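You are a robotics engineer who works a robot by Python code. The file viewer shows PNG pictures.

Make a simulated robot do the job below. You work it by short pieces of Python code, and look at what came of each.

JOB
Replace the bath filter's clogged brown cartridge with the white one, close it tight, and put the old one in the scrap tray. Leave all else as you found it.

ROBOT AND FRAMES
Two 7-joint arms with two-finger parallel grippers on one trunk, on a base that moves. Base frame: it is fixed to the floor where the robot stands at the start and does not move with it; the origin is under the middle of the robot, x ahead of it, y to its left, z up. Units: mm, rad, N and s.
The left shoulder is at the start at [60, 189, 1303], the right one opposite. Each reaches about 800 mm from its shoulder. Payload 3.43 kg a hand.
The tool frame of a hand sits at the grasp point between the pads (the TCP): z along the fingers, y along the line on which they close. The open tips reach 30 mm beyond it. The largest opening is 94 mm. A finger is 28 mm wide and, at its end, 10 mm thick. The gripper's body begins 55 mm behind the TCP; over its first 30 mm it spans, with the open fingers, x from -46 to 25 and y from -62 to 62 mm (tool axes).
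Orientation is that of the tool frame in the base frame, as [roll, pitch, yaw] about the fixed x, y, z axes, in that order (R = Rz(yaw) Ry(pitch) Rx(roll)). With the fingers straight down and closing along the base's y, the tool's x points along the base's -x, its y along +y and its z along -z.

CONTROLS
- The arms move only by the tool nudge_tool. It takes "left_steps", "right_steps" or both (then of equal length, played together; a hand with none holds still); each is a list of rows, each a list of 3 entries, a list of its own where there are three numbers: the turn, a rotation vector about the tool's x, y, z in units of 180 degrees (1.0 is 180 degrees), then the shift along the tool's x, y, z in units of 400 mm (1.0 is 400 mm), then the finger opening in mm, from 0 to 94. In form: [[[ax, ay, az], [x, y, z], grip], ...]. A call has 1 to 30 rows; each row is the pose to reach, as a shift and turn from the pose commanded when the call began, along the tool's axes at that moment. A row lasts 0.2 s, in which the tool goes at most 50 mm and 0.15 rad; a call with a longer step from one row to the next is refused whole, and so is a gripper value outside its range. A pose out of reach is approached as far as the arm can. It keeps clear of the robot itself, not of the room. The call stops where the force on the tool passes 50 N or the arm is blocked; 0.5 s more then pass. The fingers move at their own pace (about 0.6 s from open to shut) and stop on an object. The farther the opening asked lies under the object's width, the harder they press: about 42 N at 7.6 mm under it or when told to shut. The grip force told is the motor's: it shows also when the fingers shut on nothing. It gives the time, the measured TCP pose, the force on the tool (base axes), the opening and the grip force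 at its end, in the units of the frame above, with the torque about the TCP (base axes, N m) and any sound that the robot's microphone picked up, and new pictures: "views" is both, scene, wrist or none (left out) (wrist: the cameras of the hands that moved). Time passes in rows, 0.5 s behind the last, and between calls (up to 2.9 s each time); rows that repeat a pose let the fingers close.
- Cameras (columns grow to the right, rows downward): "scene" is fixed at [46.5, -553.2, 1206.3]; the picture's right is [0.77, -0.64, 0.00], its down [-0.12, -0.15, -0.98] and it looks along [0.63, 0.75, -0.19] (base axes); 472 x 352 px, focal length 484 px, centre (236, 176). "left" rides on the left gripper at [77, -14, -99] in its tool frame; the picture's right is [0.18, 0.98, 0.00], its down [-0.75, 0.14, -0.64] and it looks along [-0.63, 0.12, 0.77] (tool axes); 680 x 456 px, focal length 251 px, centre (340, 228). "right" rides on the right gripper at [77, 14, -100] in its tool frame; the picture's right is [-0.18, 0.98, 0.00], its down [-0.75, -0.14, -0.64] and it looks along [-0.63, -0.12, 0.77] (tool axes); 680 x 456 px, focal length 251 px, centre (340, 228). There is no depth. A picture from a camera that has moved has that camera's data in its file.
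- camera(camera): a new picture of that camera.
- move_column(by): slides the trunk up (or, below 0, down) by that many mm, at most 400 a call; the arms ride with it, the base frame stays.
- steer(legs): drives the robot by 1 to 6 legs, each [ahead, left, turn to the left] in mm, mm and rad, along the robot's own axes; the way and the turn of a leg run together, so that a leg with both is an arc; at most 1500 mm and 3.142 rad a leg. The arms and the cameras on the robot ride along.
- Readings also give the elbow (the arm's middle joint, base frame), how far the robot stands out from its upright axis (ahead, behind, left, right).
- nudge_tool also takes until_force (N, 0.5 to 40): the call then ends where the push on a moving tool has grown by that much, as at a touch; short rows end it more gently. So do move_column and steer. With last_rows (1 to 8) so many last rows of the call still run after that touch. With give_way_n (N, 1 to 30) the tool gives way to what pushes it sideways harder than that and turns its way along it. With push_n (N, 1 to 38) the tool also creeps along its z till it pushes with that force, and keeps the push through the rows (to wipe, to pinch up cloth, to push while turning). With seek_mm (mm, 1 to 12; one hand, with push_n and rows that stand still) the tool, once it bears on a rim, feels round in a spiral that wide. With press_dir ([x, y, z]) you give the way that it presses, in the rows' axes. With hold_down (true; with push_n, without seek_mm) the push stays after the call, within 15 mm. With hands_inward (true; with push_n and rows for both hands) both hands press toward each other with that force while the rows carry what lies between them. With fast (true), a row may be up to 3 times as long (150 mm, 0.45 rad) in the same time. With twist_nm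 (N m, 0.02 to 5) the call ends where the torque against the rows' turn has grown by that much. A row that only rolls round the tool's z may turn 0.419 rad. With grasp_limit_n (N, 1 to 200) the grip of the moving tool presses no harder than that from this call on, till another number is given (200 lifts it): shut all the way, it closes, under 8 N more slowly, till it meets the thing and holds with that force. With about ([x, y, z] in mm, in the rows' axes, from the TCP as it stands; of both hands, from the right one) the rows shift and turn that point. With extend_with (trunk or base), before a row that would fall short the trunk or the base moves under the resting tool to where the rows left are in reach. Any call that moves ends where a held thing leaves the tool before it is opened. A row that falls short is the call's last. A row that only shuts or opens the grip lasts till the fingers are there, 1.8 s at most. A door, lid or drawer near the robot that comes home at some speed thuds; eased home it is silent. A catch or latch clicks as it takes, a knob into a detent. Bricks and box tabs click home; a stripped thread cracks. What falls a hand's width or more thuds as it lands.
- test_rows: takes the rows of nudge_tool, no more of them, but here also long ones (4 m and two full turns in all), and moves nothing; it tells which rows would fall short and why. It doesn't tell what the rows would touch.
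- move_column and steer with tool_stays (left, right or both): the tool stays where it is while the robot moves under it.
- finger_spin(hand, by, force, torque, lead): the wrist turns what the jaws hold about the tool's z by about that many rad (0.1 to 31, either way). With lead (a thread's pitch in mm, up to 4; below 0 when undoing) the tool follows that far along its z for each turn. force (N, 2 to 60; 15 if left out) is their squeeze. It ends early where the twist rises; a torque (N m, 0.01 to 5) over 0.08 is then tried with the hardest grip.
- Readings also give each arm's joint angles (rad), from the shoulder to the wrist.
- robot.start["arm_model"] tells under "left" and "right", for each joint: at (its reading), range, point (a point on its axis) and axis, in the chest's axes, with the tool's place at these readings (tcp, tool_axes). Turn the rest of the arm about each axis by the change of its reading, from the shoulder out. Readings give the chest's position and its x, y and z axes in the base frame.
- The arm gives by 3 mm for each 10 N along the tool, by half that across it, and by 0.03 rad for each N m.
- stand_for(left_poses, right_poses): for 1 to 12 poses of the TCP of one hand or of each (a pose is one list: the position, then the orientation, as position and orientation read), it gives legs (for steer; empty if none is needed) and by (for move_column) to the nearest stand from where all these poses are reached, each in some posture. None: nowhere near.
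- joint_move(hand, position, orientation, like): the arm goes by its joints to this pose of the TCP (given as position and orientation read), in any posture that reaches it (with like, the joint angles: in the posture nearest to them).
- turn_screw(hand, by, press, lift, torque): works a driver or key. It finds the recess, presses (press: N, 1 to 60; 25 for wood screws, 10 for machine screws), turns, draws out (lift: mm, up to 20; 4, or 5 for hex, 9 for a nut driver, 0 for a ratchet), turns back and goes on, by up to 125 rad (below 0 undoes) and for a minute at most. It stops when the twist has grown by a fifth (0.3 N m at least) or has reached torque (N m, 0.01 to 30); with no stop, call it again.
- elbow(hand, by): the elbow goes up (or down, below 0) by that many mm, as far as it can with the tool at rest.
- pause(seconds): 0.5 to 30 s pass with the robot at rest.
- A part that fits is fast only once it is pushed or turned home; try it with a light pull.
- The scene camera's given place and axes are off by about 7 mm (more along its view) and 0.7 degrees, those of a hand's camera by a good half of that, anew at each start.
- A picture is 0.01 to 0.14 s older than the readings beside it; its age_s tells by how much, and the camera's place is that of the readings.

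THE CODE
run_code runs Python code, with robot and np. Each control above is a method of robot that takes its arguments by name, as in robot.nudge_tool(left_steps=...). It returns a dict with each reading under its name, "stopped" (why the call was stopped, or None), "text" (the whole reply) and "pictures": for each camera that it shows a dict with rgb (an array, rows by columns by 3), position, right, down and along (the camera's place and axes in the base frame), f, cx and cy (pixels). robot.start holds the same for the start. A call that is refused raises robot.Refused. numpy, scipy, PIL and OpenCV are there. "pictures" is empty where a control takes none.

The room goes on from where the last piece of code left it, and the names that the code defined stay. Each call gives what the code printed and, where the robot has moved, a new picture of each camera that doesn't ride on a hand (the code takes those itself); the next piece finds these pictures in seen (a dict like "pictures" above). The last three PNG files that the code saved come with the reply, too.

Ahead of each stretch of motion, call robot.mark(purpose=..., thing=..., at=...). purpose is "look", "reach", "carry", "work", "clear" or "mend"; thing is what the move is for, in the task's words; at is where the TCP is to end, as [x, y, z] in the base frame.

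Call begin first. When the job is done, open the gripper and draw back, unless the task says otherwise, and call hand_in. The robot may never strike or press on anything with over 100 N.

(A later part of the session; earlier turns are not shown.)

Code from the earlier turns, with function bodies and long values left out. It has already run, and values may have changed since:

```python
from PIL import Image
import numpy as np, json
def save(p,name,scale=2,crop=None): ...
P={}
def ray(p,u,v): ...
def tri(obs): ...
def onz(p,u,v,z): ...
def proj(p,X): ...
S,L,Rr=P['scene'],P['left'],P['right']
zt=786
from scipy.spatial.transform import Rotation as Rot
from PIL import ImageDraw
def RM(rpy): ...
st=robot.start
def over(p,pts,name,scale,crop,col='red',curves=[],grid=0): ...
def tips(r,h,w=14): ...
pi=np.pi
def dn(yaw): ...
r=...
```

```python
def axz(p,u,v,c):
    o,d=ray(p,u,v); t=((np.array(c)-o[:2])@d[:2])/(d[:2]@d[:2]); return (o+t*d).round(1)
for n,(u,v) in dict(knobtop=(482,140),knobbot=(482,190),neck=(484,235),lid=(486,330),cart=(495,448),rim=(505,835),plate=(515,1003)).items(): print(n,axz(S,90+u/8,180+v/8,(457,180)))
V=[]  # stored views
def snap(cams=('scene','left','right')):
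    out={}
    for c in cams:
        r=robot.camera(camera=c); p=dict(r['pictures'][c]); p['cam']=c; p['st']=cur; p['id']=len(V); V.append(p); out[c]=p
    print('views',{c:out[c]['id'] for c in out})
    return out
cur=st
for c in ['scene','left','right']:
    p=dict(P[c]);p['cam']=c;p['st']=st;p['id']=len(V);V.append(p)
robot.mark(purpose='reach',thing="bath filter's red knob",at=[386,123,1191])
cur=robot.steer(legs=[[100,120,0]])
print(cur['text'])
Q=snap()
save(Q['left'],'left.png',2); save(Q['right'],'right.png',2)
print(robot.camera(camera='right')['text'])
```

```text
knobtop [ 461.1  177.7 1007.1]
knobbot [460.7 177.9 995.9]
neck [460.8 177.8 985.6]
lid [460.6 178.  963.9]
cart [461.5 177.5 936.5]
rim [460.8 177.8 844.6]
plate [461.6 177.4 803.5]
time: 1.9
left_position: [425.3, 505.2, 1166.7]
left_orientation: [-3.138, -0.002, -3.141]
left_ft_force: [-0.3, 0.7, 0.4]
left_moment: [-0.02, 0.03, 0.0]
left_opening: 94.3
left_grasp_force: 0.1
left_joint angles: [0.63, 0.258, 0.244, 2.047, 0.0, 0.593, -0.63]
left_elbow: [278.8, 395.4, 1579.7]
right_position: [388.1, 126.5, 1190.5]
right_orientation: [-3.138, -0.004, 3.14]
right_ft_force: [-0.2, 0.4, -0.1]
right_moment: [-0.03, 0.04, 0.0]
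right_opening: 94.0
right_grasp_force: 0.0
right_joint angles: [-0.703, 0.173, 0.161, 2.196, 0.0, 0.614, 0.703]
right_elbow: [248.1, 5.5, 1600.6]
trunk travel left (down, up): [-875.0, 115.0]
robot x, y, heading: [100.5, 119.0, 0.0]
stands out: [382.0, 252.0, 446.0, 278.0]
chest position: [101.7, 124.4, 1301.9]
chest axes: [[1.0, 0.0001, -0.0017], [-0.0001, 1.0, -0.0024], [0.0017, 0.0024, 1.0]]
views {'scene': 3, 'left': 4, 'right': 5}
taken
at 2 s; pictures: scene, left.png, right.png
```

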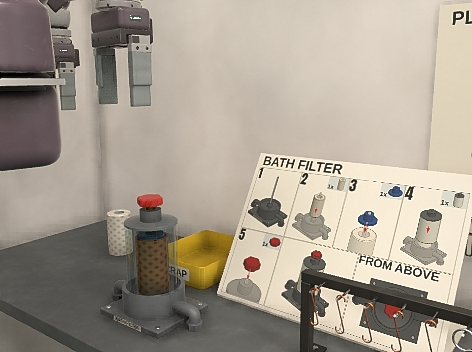

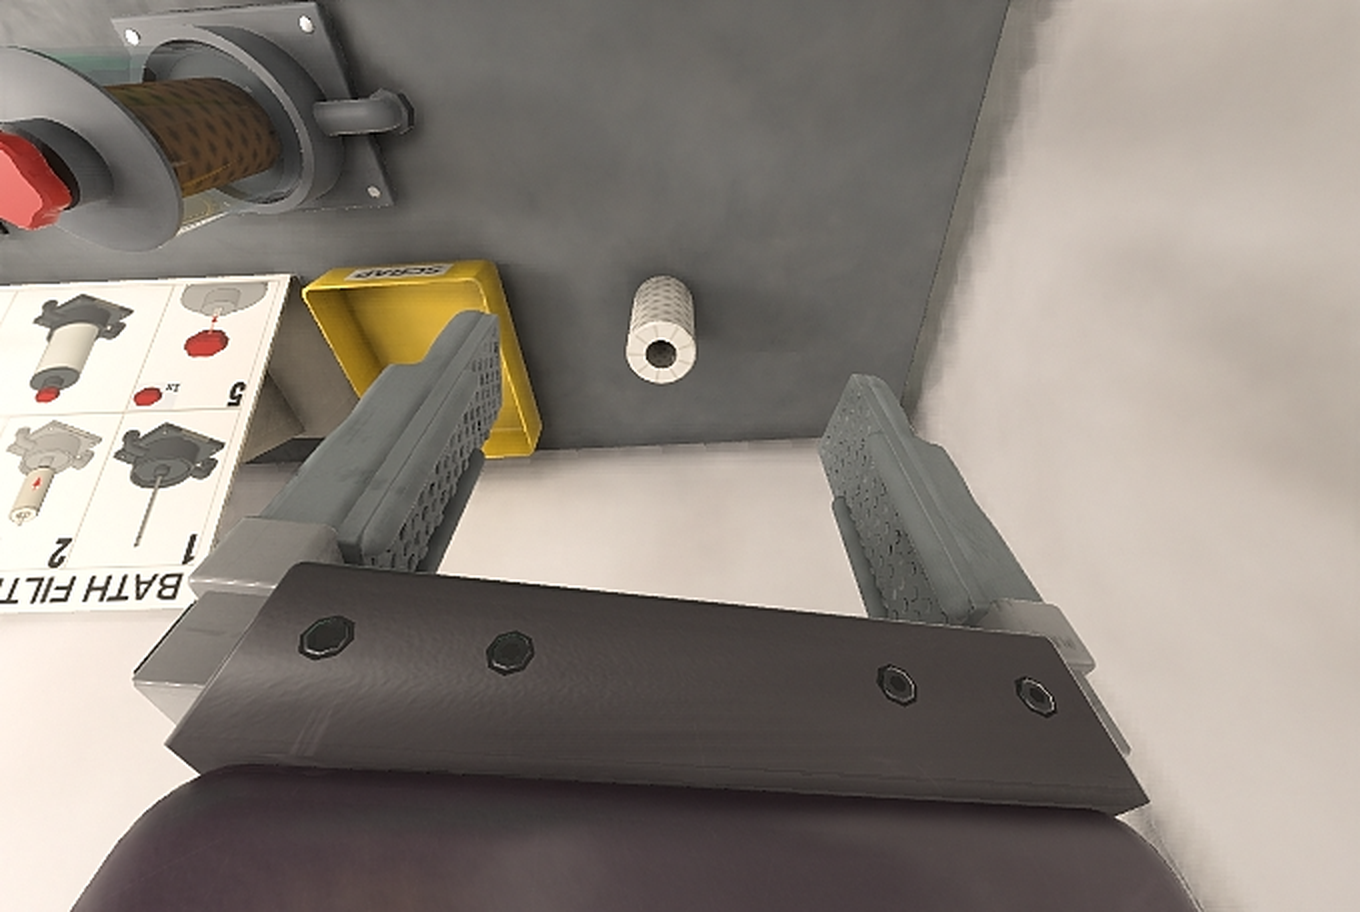

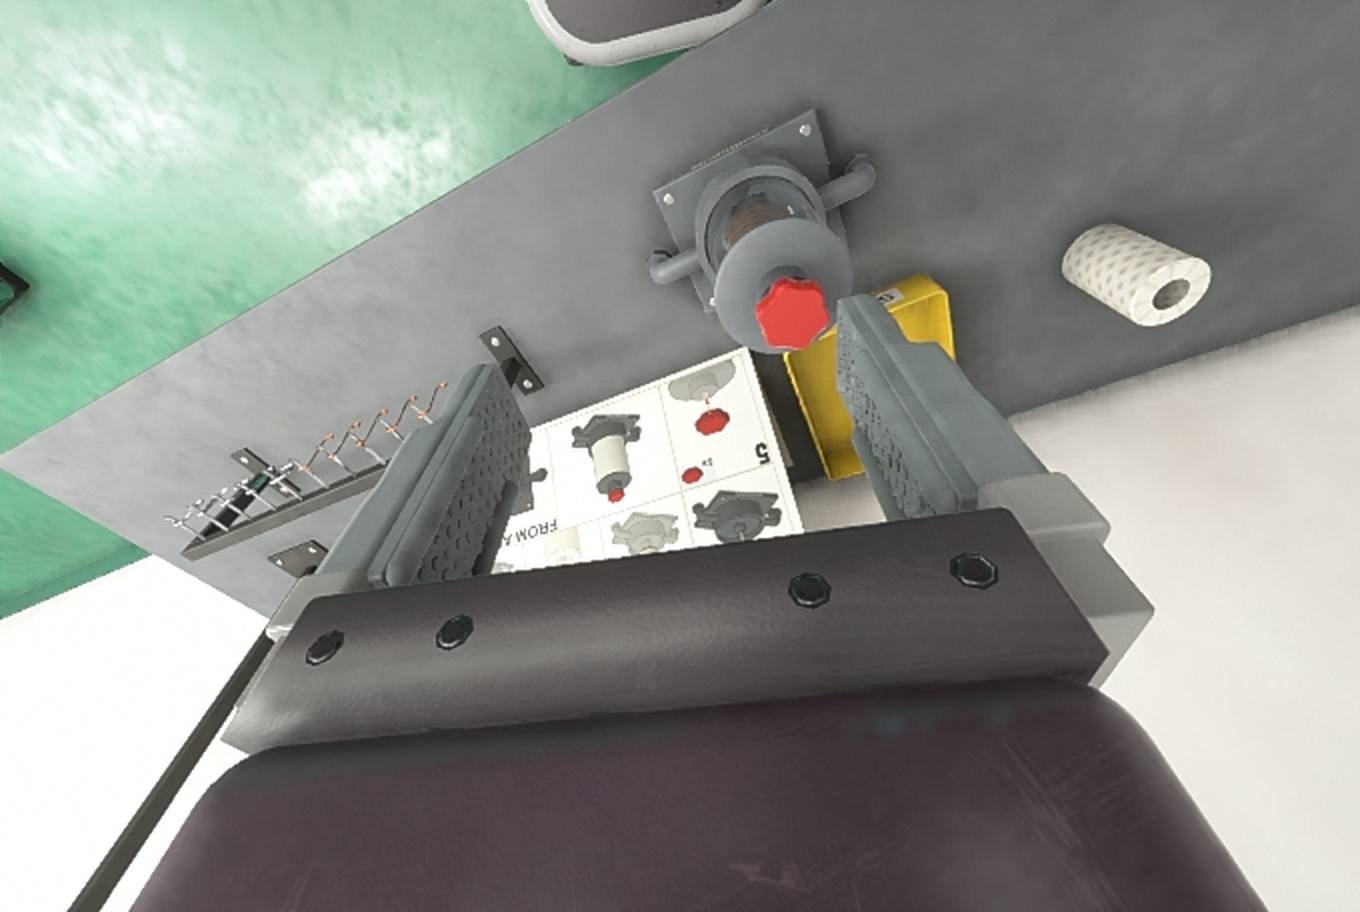

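```python
def sheet(items,name,half=8,sc=12,cols=7):
    W=2*half*sc; rows=(len(items)+cols-1)//cols
    im=Image.new('RGB',(cols*(W+4),rows*(W+4)),'white'); d=ImageDraw.Draw(im)
    for i,(vid,n,u,v) in enumerate(items):
        t=Image.fromarray(V[vid]['rgb']).transform((W,W),Image.EXTENT,(u-half,v-half,u+half,v+half),Image.BICUBIC)
        x0=(i%cols)*(W+4);y0=(i//cols)*(W+4); im.paste(t,(x0,y0))
        d.line([x0+W/2-5,y0+W/2,x0+W/2+5,y0+W/2],fill='red');d.line([x0+W/2,y0+W/2-5,x0+W/2,y0+W/2+5],fill='red')
        d.text((x0+2,y0+2),f'{vid} {n} {u:.1f},{v:.1f}',fill='cyan')
    im.save(name)
def blob(vid,u,v,r=4.5):
    g=V[vid]['rgb'].astype(float).mean(2)
    for _ in range(3):
        yy,xx=np.mgrid[0:g.shape[0],0:g.shape[1]]+0.5
        dd=np.hypot(xx-u,yy-v); m=dd<r; bg=np.median(g[(dd>r)&(dd<r+1.5)])
        w=np.clip((g-bg-8)/25,0,1)*m; u=(w*xx).sum()/w.sum(); v=(w*yy).sum()/w.sum()
    return u,v
OBS=[]
for vid,n,u,v in [(0,'A',108.75,306.9),(0,'B',158.1,328.25),(0,'C',200,304)]: OBS.append((vid,n,u,v))
for vid,n,u,v in [(1,'A',246.2,104.4),(1,'B',174,109.4),(1,'D',261.6,162.4),(1,'E',67.5,144.5),(1,'F',90,172.5),(2,'A',470.5,112),(2,'B',404,140.5),(2,'C',416.5,183),(2,'E',313,199.3),(2,'F',324.5,217.3),
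   (4,'A',153,11.5),(4,'B',66.5,18.5),(4,'D',187,95.5),(5,'A',402.7,65),(5,'B',334,99.5),(5,'C',356,151),(5,'E',247.3,170.7),(5,'F',263.7,192)]:
    if n in 'ABD': u,v=blob(vid,u,v)
    OBS.append((vid,n,u,v))
OBS+=[(0,'W',119,212.5),(1,'W',383,230.6),(2,'W',633.5,185.6),(4,'W',330.4,176.6),(5,'W',585.7,146.5)]
OBS+=[(1,'s1',163.5,318.8),(1,'s2',255,326.2),(1,'s3',448.5,342.3),(1,'s4',518.2,348),(2,'s1',162.2,324),(2,'s2',227.3,316),(2,'s3',405,295.3),(2,'s4',487,285.3)]
OBS+=[(1,'t+-',249,157),(1,'t--',251,202),(1,'t++',426.4,186.7),(1,'t-+',408.6,224.5),(2,'t+-',248.6,181.5),(2,'t--',266.2,217.7),(2,'t++',418.8,149.7),(2,'t-+',418,194)]
OBS+=[(1,'b+-',148,281),(1,'b++',525,318),(2,'b+-',155,299),(2,'b++',505,253.5)]
sheet(OBS,'a.png')
save(V[5],'b.png',10,(345,95,440,190)); save(V[3],'c.png',10,(40,20,165,120))
```

```text
at 2 s; pictures: a.png, b.png, c.png
```

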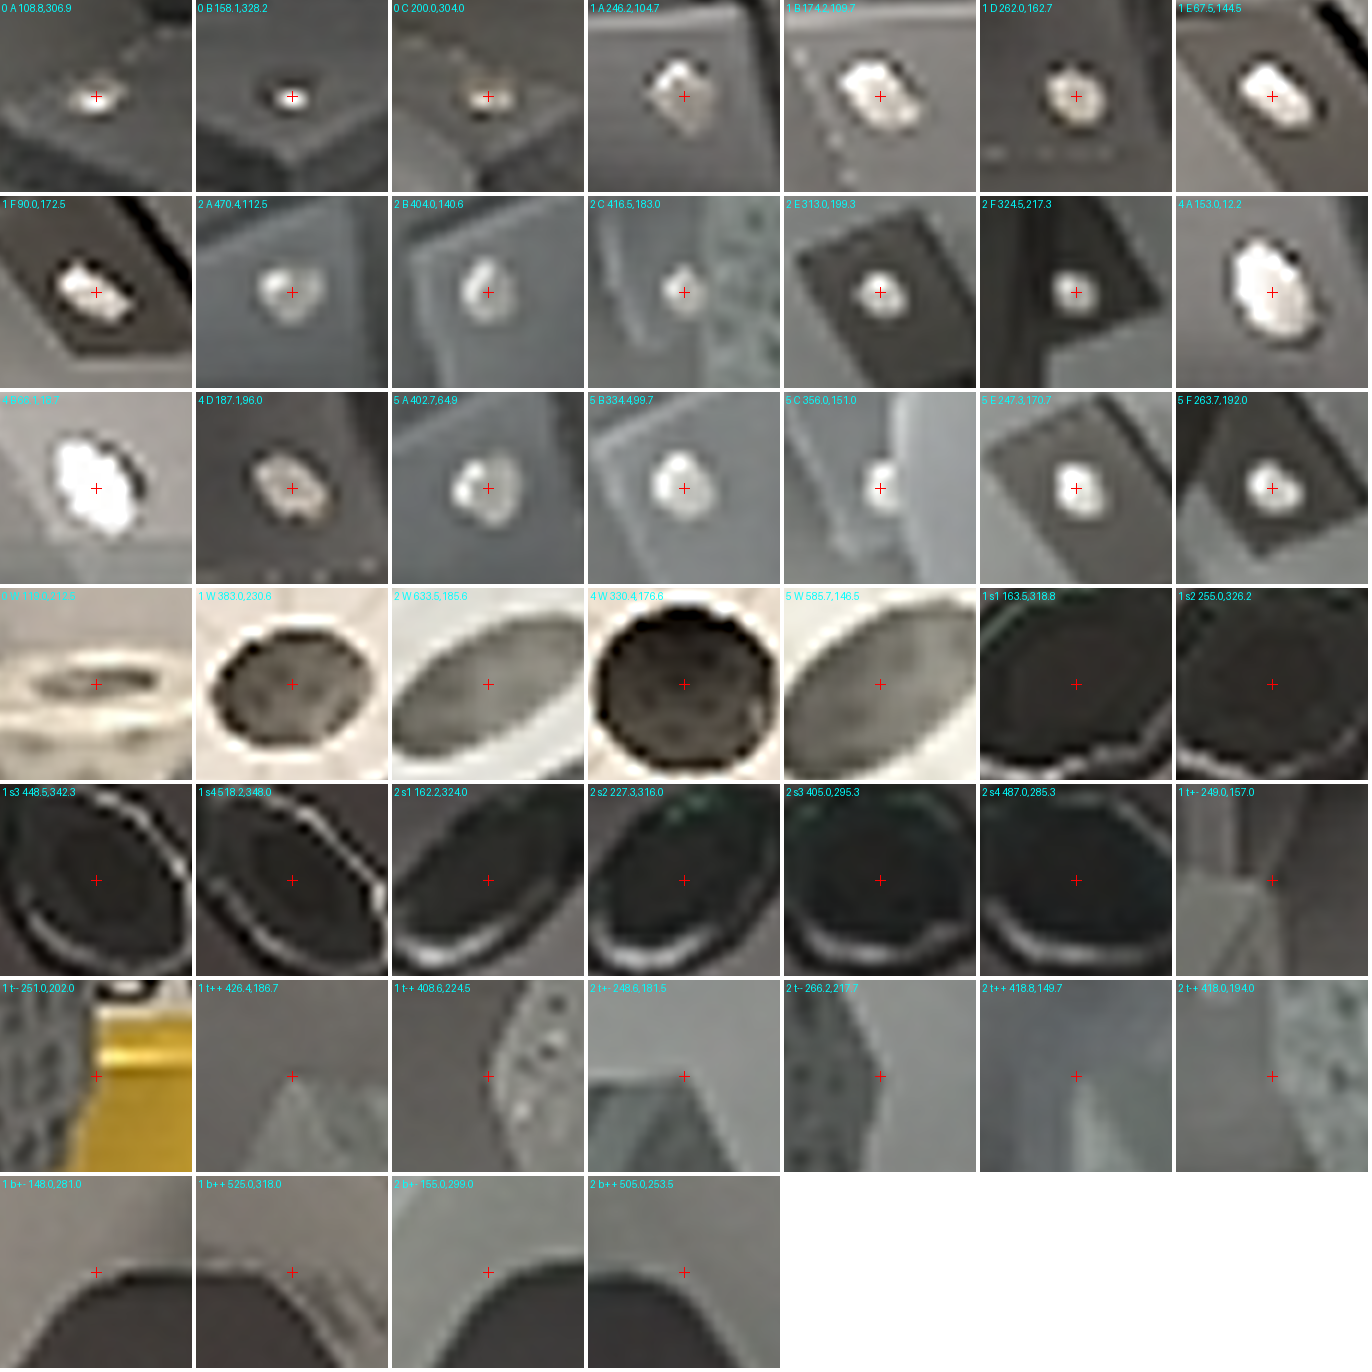

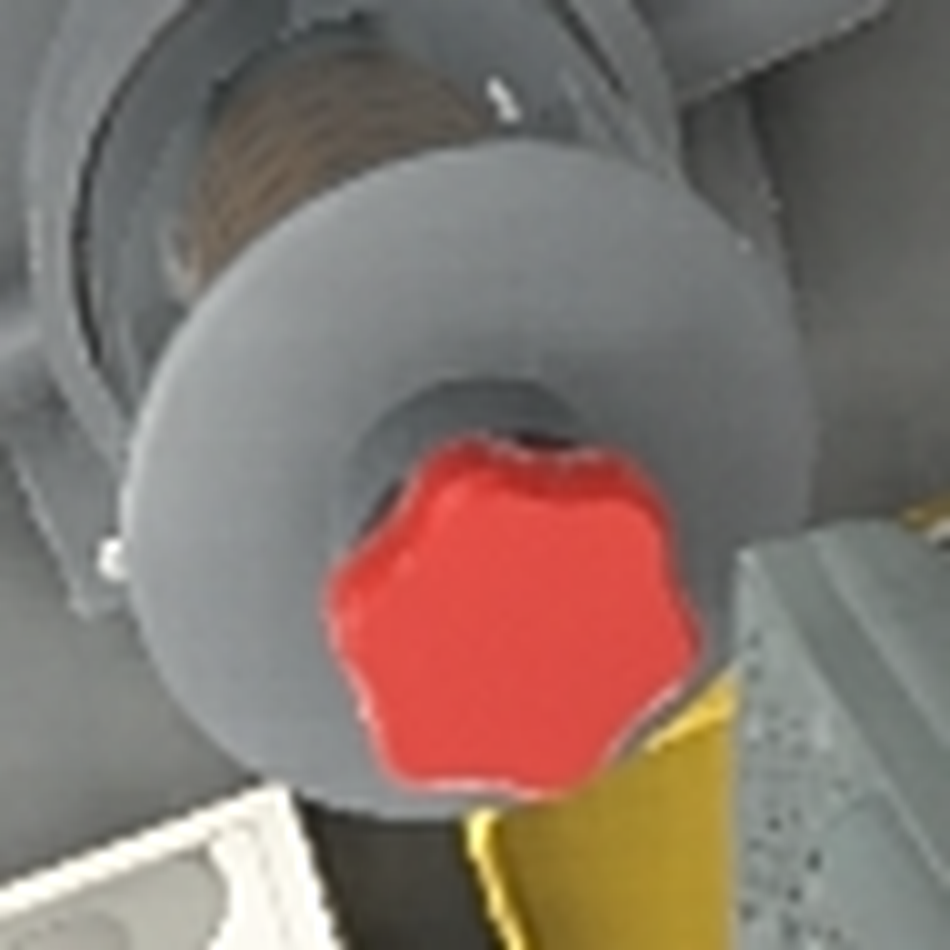

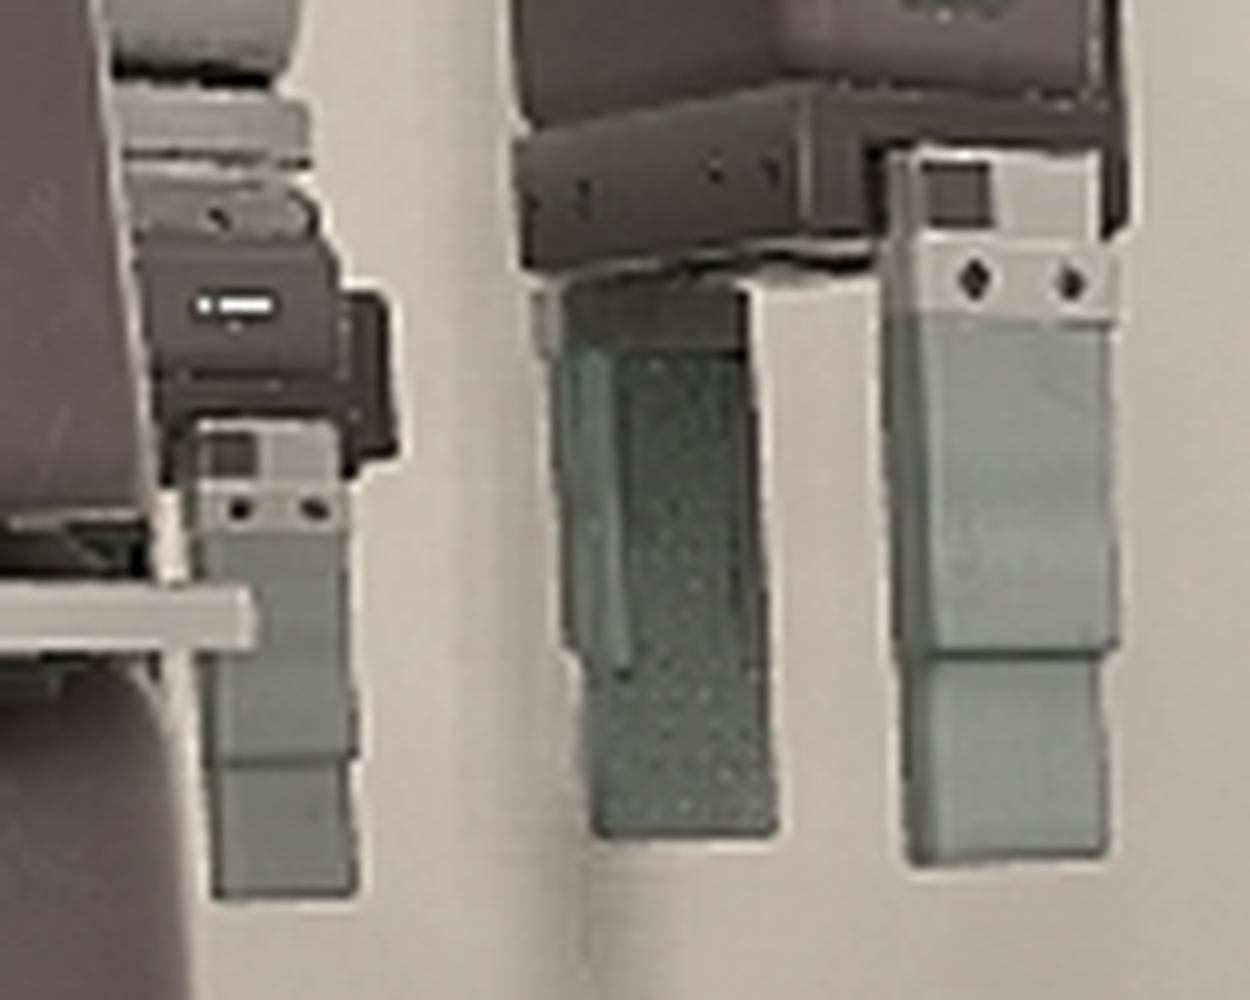

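```python
from scipy.optimize import least_squares
OBS=[o for o in OBS if not o[1].startswith('b+')]
OBS=[(1,'t--',251,203.5) if o[:2]==(1,'t--') else o for o in OBS]
OBS+=[(0,'right:f+',106.3,38.3),(0,'right:f-',120,38.8),(0,'left:f+',31.3,68.6),(0,'left:f-',40.6,68.7),(0,'right:t-+',87.4,109.6),(0,'right:t+-',99.2,115.2),(0,'left:t+-',29.2,115.6),
 (3,'right:f+',137.4,47.8),(3,'right:f-',147.1,48.4),(3,'left:f+',63.9,71),(3,'left:f-',71.5,70.9),(3,'right:t-+',117.8,103.6),(3,'right:t+-',130.7,106.6),(3,'left:t+-',61.4,109.9)]
CAL={c:np.zeros(6) for c in ['scene','left','right']}
def cal(p,d=None,e=None):
    d=CAL[p['cam']] if d is None else d
    if e is not None: d=d+e
    M=np.c_[p['right'],p['down'],p['along']]; q=dict(p)
    q['position']=np.array(p['position'])+M@d[:3]; M2=M@Rot.from_rotvec(d[3:]).as_matrix()
    q['right'],q['down'],q['along']=M2.T; return q
G0=np.array([25,40,25,-62, 14,2,30, 7.5,18,-52.]); GS=np.array([3,10,10,6, 0.7,2,0.7, 2,5,5.])
def toolpt(n,g,o):
    if n[0]=='s': return np.array([g[0],[-g[1],-g[2],g[2],g[1]][int(n[1])-1],g[3]])
    sg=lambda c:1 if c=='+' else -1
    if n[0]=='t': return np.array([sg(n[1])*g[4],sg(n[2])*(o/2+g[5]),g[6]])
    if n[0]=='f': return np.array([sg(n[1])*g[7],-(o/2+g[8]),g[9]])
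def BA(verbose=True):
    global W,G,PV
    names=sorted({o[1] for o in OBS if o[1][0].isupper()}); vids=sorted({o[0] for o in OBS if V[o[0]]['cam']!='scene'})
    X0=[tri([(cal(V[v]),u,w) for v,m,u,w in OBS if m==n])[0] for n in names]
    x0=np.r_[np.zeros(18),G0,np.ravel(X0),np.zeros(6*len(vids))]
    def un(x): return {c:x[6*i:6*i+6] for i,c in enumerate(['scene','left','right'])},x[18:28],dict(zip(names,x[28:28+3*len(names)].reshape(-1,3))),dict(zip(vids,x[28+3*len(names):].reshape(-1,6)))
    def f(x):
        C,g,Wd,pv=un(x); cams={v:cal(V[v],C[V[v]['cam']],pv.get(v)) for v in {o[0] for o in OBS}}; r=[]
        for v,n,u,w in OBS:
            s=0.35
            if n in Wd: X=Wd[n]
            else:
                h,m=n.split(':') if ':' in n else (V[v]['cam'],n); s_=V[v]['st']
                X=np.array(s_[h+'_position'])+RM(s_[h+'_orientation'])@toolpt(m,g,s_[h+'_opening']); s=0.8 if m[0]=='t' else 0.5
                if ':' not in n: r+=list((proj(cal(V[v],C[h]),X)[0]-[u,w])/s); continue
            r+=list((proj(cams[v],X)[0]-[u,w])/s)
        r+=list(C['scene']/[4,4,7,.008,.008,.008])+list(C['left']/[2.3,2.3,4,.005,.005,.005])+list(C['right']/[2.3,2.3,4,.005,.005,.005])+list((g-G0)/GS)
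        for v in vids: r+=list(pv[v]/[.3,.3,.3,.001,.001,.001])
        r+=[(Wd[k][2]-Wd['A'][2])/0.2 for k in 'BCD']+[(Wd['E'][2]-Wd['F'][2])/0.2]+list((Wd['A']+Wd['C']-Wd['B']-Wd['D'])[:2]/0.2)
        for n in names:
            if n[0]=='X': r+=list((Wd[n]-(Wd['A']+Wd['C'])/2)[:2]/0.4)
        return np.array(r)
    s=least_squares(f,x0,x_scale='jac',loss='soft_l1',f_scale=2); C,G,W,PV=un(s.x); CAL.update(C)
    sd=np.sqrt(np.diag(np.linalg.inv(s.jac.T@s.jac))); _,_,Ws,_=un(sd)
    if verbose:
        np.set_printoptions(suppress=True,precision=3,linewidth=150)
        print('cost',s.cost,len(s.fun)-len(x0)); print(C); print(G)
        for n in names: print(n,W[n].round(1),Ws[n].round(1))
        print('axis',((W['A']+W['B']+W['C']+W['D'])/4).round(1))
        print([(o[:2],s.fun[2*i:2*i+2].round(1)) for i,o in enumerate(OBS) if np.abs(s.fun[2*i:2*i+2]).max()>2])
BA()
```

```text
cost 24.2118198119827 97
{'scene': array([ 0.133,  4.515, 11.748, -0.008, -0.009,  0.005]), 'left': array([ 2.335, -4.241,  4.583, -0.003,  0.006,  0.008]), 'right': array([2.618, 1.458, 1.113, 0.001, 0.001, 0.01 ])}
[ 23.867  40.074  22.004 -64.951  13.922   1.206  29.626   7.615  16.855 -49.665]
A [391.2 235.7 791.9] [1.1 0.7 1.5]
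B [421.3 112.2 791.8] [1.2 0.7 1.5]
C [525.  137.3 791.9] [1.4 0.8 1.5]
D [494.9 260.9 791.9] [1.3 0.7 1.5]
E [ 525.9 -104.6  785.8] [1.7 1.4 2.3]
F [583.8 -89.6 785.8] [1.9 1.4 2.3]
W [553.5 516.8 880.3] [1.2 0.9 1.5]
axis [458.1 186.5 791.8]
[]
at 2 s; pictures: none, as the robot has not moved
```

```python
AX=((W['A']+W['C'])/2)[:2]
def C_(i): return cal(V[i],None,PV.get(i))
Sc=C_(0)
for n,(u,v) in dict(knobtop=(482,140),knobbot=(482,190),neck=(484,235),lid=(486,330),cart=(495,448),rim=(505,835),plate=(515,1003),kl=(376,165),kr=(587,165),nl=(398,280),nr=(571,280),ll=(270,345),lr=(703,325),cl=(365,470),cr=(622,460),rl=(255,850),rr=(755,820),capl=(385,440),capr=(603,435)).items():
    x=axz(Sc,90+u/8,180+v/8,AX); print(n,x,np.linalg.norm(x[:2]-AX).round(1))
lob=[(472,478),(650,500),(702,648),(570,795),(395,780),(335,622)]
print(axz(C_(5),345+52.1,95+63.8,AX))
for u,v in lob:
    x=onz(C_(5),345+u/10,95+v/10,998); d=x[:2]-AX; print(x,np.hypot(*d).round(1),np.degrees(np.arctan2(d[1],d[0])).round(1))
def circ(c,z,r,n=60):
    a=np.linspace(0,2*np.pi,n,endpoint=False); return np.c_[c[0]+r*np.cos(a),c[1]+r*np.sin(a),np.full(n,z)]
cs=[circ(AX,998,22),circ(AX,985,22),circ(AX,976,18),circ(AX,956,18),circ(AX,956,46),circ(AX,928,28),circ(AX,835,55)]
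over(Sc,[],'a.png',8,(90,180,240,345),curves=cs); over(C_(5),[],'b.png',8,(320,50,450,190),curves=cs); over(C_(4),[],'c.png',6,(0,0,220,140),curves=cs)
```

```text
knobtop [458.5 186.3 995.9] 0.5
knobbot [458.  186.5 984.6] 0.1
neck [458.1 186.5 974.4] 0.0
lid [457.6 186.8 952.7] 0.6
cart [458.4 186.4 925.4] 0.3
rim [457.  187.1 833.5] 1.2
plate [457.6 186.8 792.3] 0.6
kl [438.1 196.9 991.6] 22.5
kr [477.8 174.9 989.2] 22.9
nl [441.2 195.3 965.4] 19.0
nr [474.  177.2 963.2] 18.5
ll [415.7 206.9 953. ] 47.0
lr [498.  161.4 951.7] 47.2
cl [433.  199.3 922.5] 28.1
cr [482.3 172.1 921. ] 28.2
rl [407.  210.4 836.4] 56.4
rr [504.6 156.6 833.8] 55.3
capl [437.2 197.3 929.1] 23.5
capr [478.9 174.2 927. ] 24.2
[457.8 187.5 995.8]
[435.4 182.4 998. ] 23.1 -169.7
[442.1 203.  998. ] 23.0 134.1
[462.3 209.1 998. ] 23.0 79.4
[479.5 192.4 998. ] 22.2 15.3
[473.  170.4 998. ] 22.0 -47.2
[450.2 164.9 998. ] 23.0 -110.0
at 2 s; pictures: a.png, b.png, c.png
```

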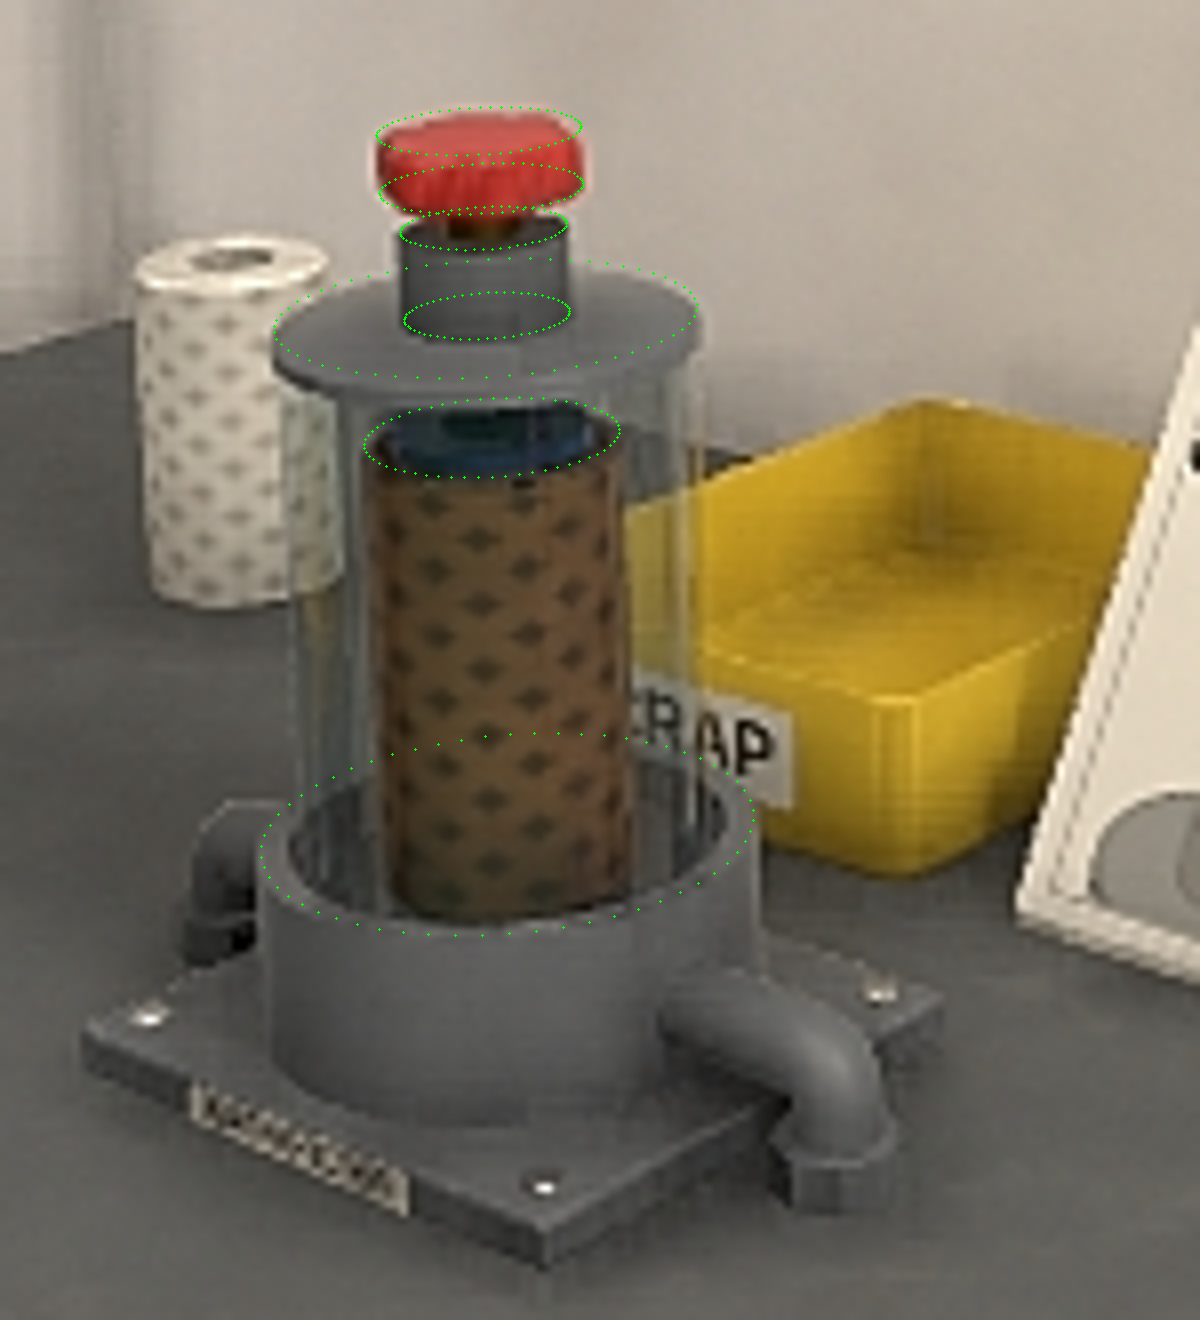

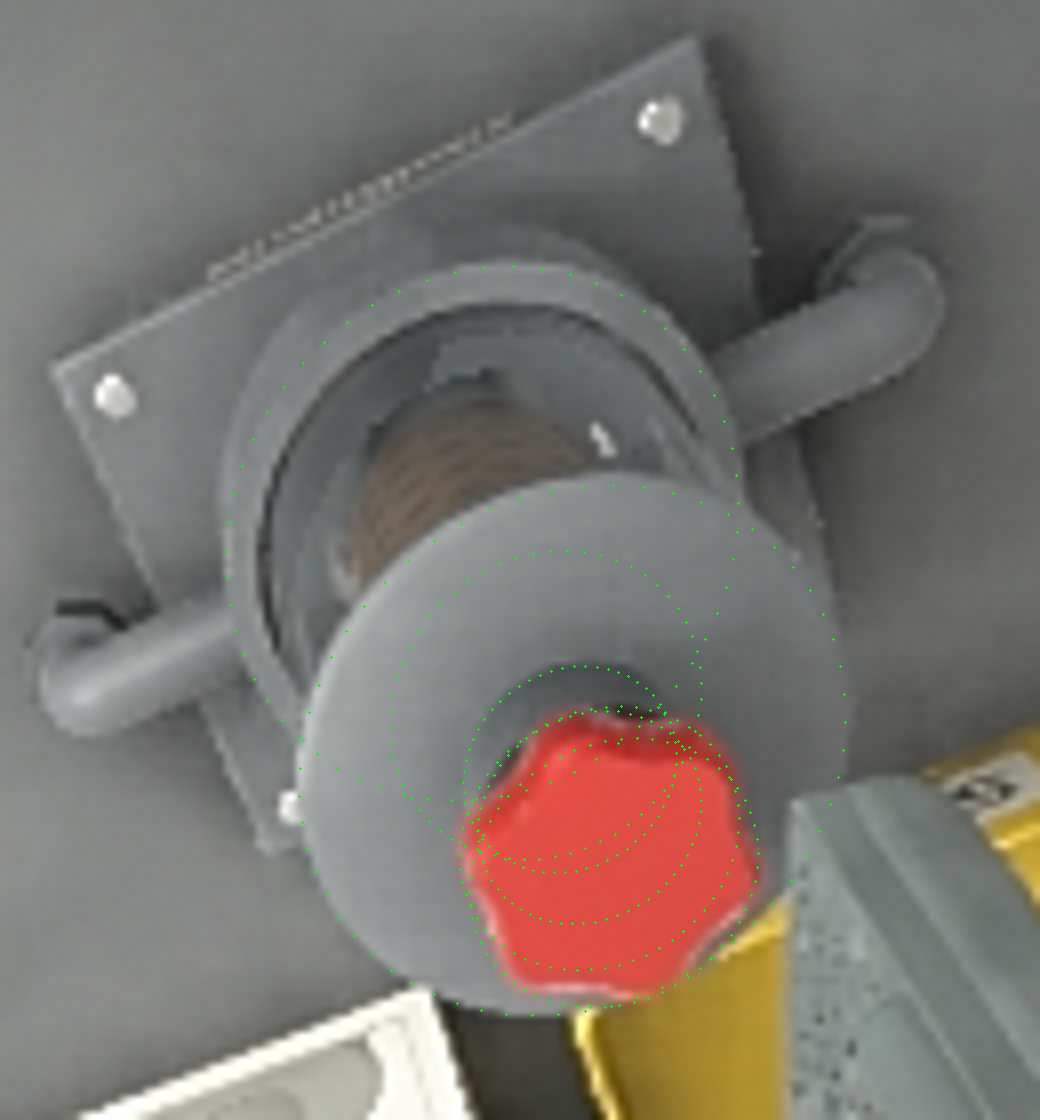

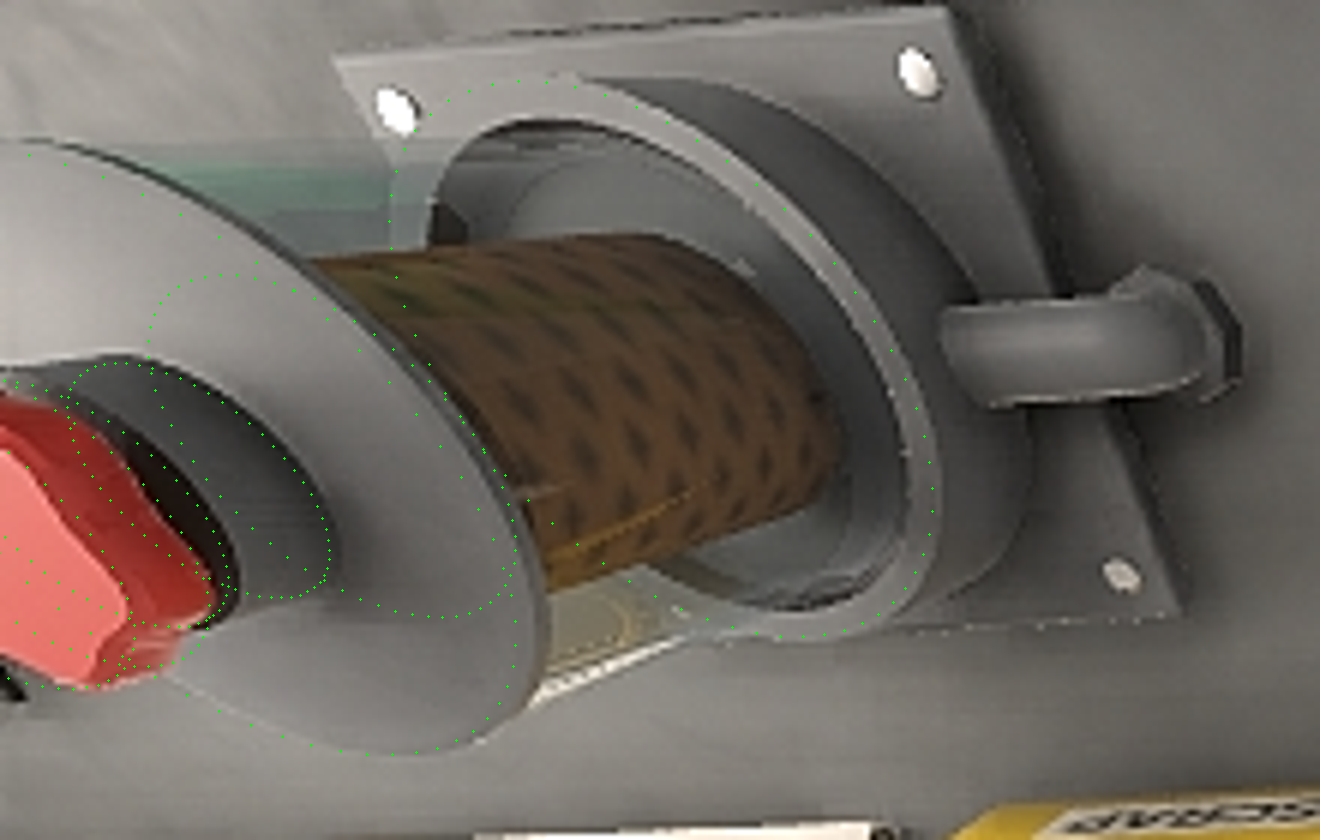

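```python
from scipy.spatial.transform import Slerp
def RD(yaw): return RM([pi,0,pi+yaw])
GR={'left':94,'right':94}
def pose(h): return np.array(cur[h+'_position'],float),RM(cur[h+'_orientation'])
def poly(pts,rad=30):
    pts=[np.array(p,float) for p in pts]; out=[pts[0]]
    for i in range(1,len(pts)-1):
        a,b,c=pts[i-1:i+2]; la=np.linalg.norm(b-a); lc=np.linalg.norm(c-b)
        rr=rad[i-1] if np.ndim(rad) else rad
        p=b+(a-b)/la*min(rr,la*(0.5 if i>1 else 1)); q=b+(c-b)/lc*min(rr,lc*(0.5 if i<len(pts)-2 else 1))
        out+=[(1-t)**2*p+2*t*(1-t)*b+t*t*q for t in np.linspace(0,1,15)]
    out=np.array(out+[pts[-1]]); s=np.r_[0,np.cumsum(np.linalg.norm(np.diff(out,axis=0),axis=1)+1e-9)]
    return out,s
def prof(n):
    if n<=2: return np.arange(1,n+1)/n
    k=np.arange(n)+0.5; m=min(2.5,n/2); v=np.minimum(1,np.minimum(k/m,(n-k)/m)); return np.cumsum(v)/v.sum()
def plan(h,pts,R1=None,grip=None,step=36,rad=30,n=None,rspan=(0,1),gspan=(0,1)):
    p0,R0=pose(h); R1=R0 if R1 is None else R1; g0=GR[h]; g1=g0 if grip is None else grip
    out,s=poly([p0]+list(pts),rad); rv=Rot.from_matrix(R0.T@R1).as_rotvec()
    if n is None:
        n=1
        while np.diff(np.r_[0,prof(n)]).max()*max(s[-1]/step,np.linalg.norm(rv)/0.13/(rspan[1]-rspan[0]))>1: n+=1
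    rows=[]
    for t in prof(n):
        p=np.array([np.interp(t*s[-1],s,out[:,i]) for i in range(3)]); tr=np.clip((t-rspan[0])/(rspan[1]-rspan[0]),0,1)
        rows.append([list(map(float,rv*tr/pi)),list(map(float,R0.T@(p-p0)/400)),float(g1 if t>=gspan[0] else g0)])
    return rows
def show(h):
    p,R=pose(h); e=Rot.from_matrix(R@RD(0).T).as_euler('xyz')
    print(h,'t',cur['time'],p,'rpy',e.round(4),'F',cur[h+'_ft_force'],'M',cur[h+'_moment'],'open',cur[h+'_opening'],'gf',cur[h+'_grasp_force'],'stopped',cur['stopped'])
    known=('time','left_','right_','trunk','robot x','stands','chest')
    ex=[l for l in cur['text'].split('\n') if not l.startswith(known) or 'mean' in l]
    if ex: print('  ',ex)
def run(h,rows,**k):
    global cur
    cur=robot.nudge_tool(**{h+'_steps':rows},**k); GR[h]=rows[-1][2]; show(h)
def go(h,pts,R1=None,grip=None,kw={},**k): run(h,plan(h,pts,R1,grip,**k),**kw)
rows=plan('right',[[AX[0],AX[1],1100],[AX[0],AX[1],1040]],RD(0.24),60,rad=60)
print(len(rows),robot.test_rows(right_steps=rows)['text'])
robot.mark(purpose='reach',thing="bath filter's red knob",at=[458,186.5,1009])
run('right',rows)
Q=snap(('scene','right'))
over(cal(Q['right']),[],'a.png',4,(170,40,510,300),curves=[circ(AX,996,23),circ(AX,956,47)])
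save(Q['scene'],'b.png',7,(80,70,240,240))
```

```text
8 every row is in reach
right t 4.3 [ 456.   184.8 1041.7] rpy [ 0.001 -0.007  0.24 ] F [-1.2, -0.1, -0.8] M [0.0, 0.01, -0.01] open 59.9 gf 0.0 stopped None
   ["right joints allow a turn about the tool's z of: [2.443, -3.491]"]
views {'scene': 6, 'right': 7}
at 4 s; pictures: scene, a.png, b.png
```

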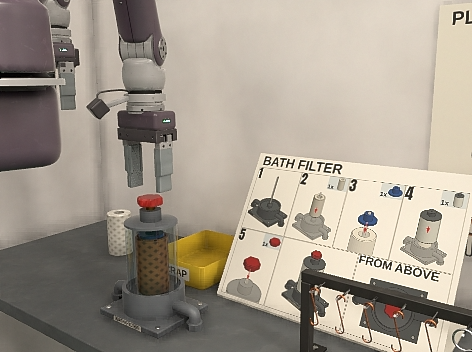

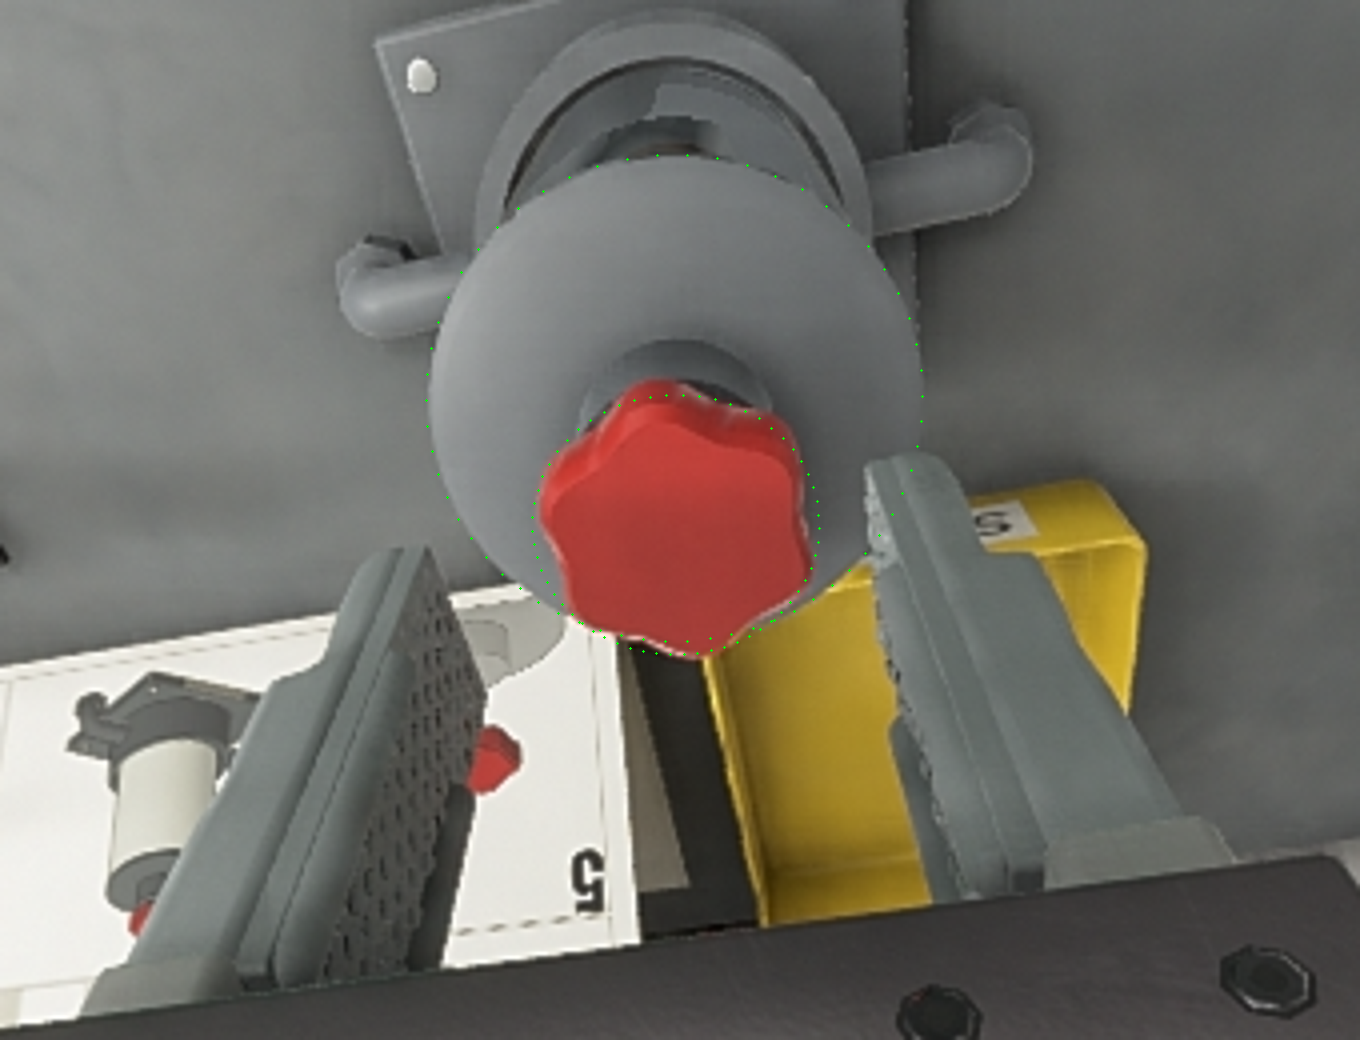

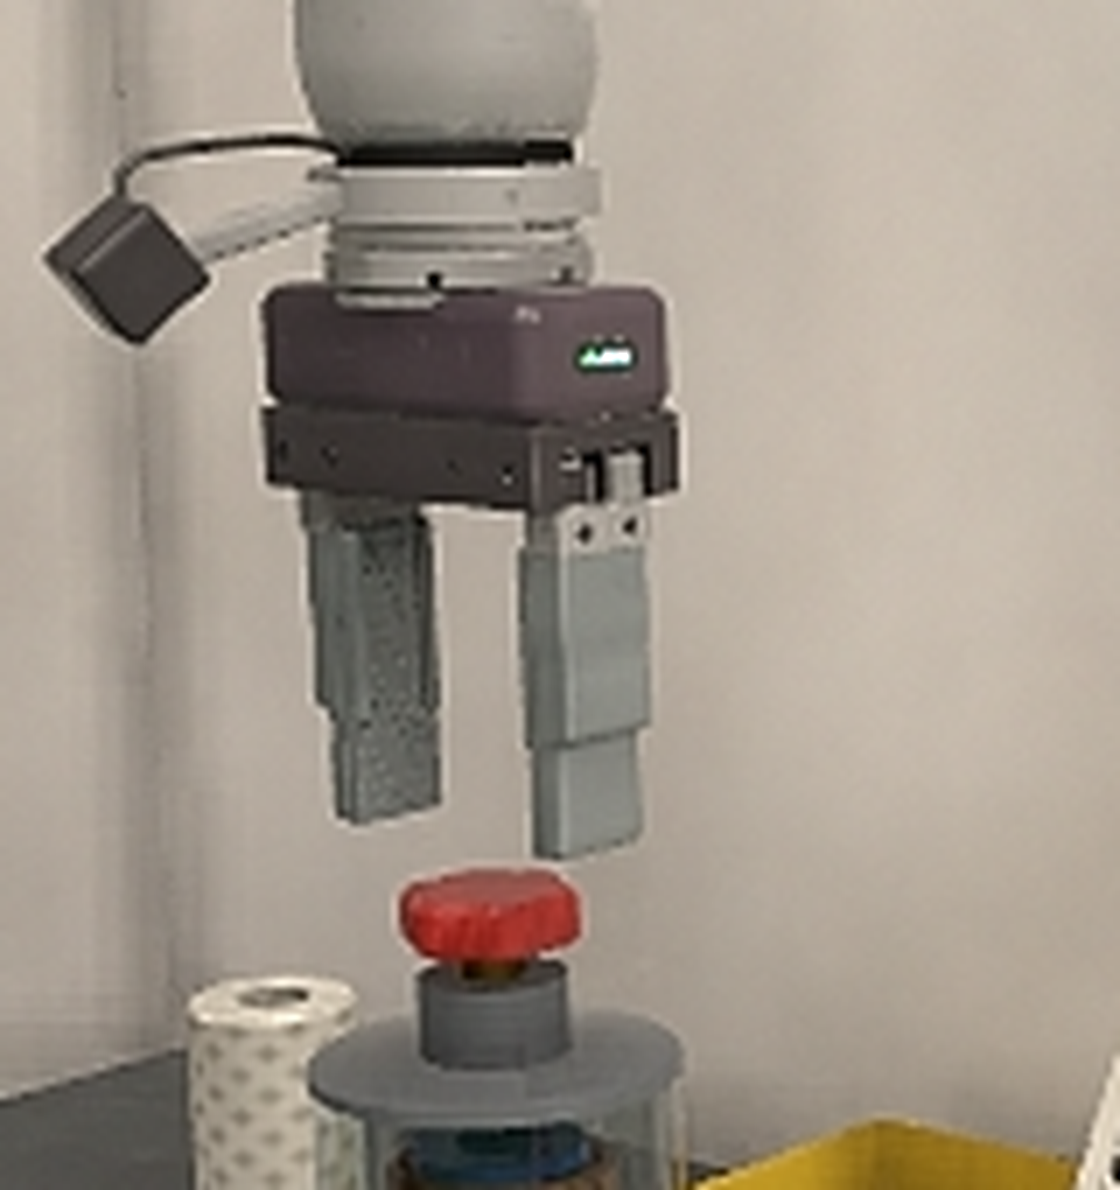

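```python
print(cur['text'])
def addbolts(vid,names):
    out=[]
    for n in names:
        u,v=proj(cal(V[vid]),W[n])[0]
        if 6<u<674 and 6<v<450:
            u2,v2=blob(vid,u,v,6); out.append((vid,n,u2,v2)); print(n,round(u2-u,2),round(v2-v,2))
    return out
new=addbolts(7,'ABEF')
new+=[(6,'right:f+',80+585/7,70+533/7),(6,'right:f-',80+630/7,70+526/7),(6,'right:t-+',80+441/7,70+806/7),(6,'right:s1',80+507/7,70+474/7),(6,'right:s4',80+284/7,70+450/7),(6,'right:s3',80+331/7,70+455/7)]
sheet(new,'a.png'); save(V[7],'b.png',12,(295,125,385,215))
for i in (2,5,7):
    s_=V[i]['st']; R=RM(s_['right_orientation']); print(R.T@(V[i]['position']-np.array(s_['right_position'])),R.T@V[i]['along'])
```

```text
time: 4.3
left_position: [425.1, 504.8, 1167.8]
left_orientation: [-3.14, 0.0, -3.141]
left_ft_force: [0.0, -0.9, -0.3]
left_moment: [-0.04, 0.0, 0.0]
left_opening: 94.3
left_grasp_force: 0.0
left_joint angles: [0.63, 0.257, 0.244, 2.049, 0.0, 0.593, -0.628]
left_elbow: [279.2, 394.8, 1577.5]
right_position: [456.0, 184.8, 1041.7]
right_orientation: [3.141, 0.007, -2.902]
right_ft_force: [-1.2, -0.1, -0.8]
right_moment: [0.0, 0.01, -0.01]
right_opening: 59.9
right_grasp_force: 0.0
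right_joint angles: [-0.705, 0.702, 0.264, 1.792, -0.005, 0.377, 0.469]
right_elbow: [351.6, 95.3, 1485.0]
right joints allow a turn about the tool's z of: [2.443, -3.491]
trunk travel left (down, up): [-875.0, 115.0]
robot x, y, heading: [100.4, 118.9, 0.0]
stands out: [410.0, 252.0, 445.0, 279.0]
chest position: [100.8, 122.4, 1303.3]
chest axes: [[1.0, 0.0001, -0.0013], [-0.0001, 1.0, -0.0014], [0.0013, 0.0014, 1.0]]
A 0.15 0.2
B -0.26 0.23
E -0.37 0.79
F -0.56 0.64
[ 77.024  14.119 -99.3  ] [-0.63  -0.117  0.768]
[ 77.218  13.222 -98.94 ] [-0.632 -0.117  0.766]
[  75.549   13.231 -100.823] [-0.629 -0.118  0.769]
at 4 s; pictures: a.png, b.png
```

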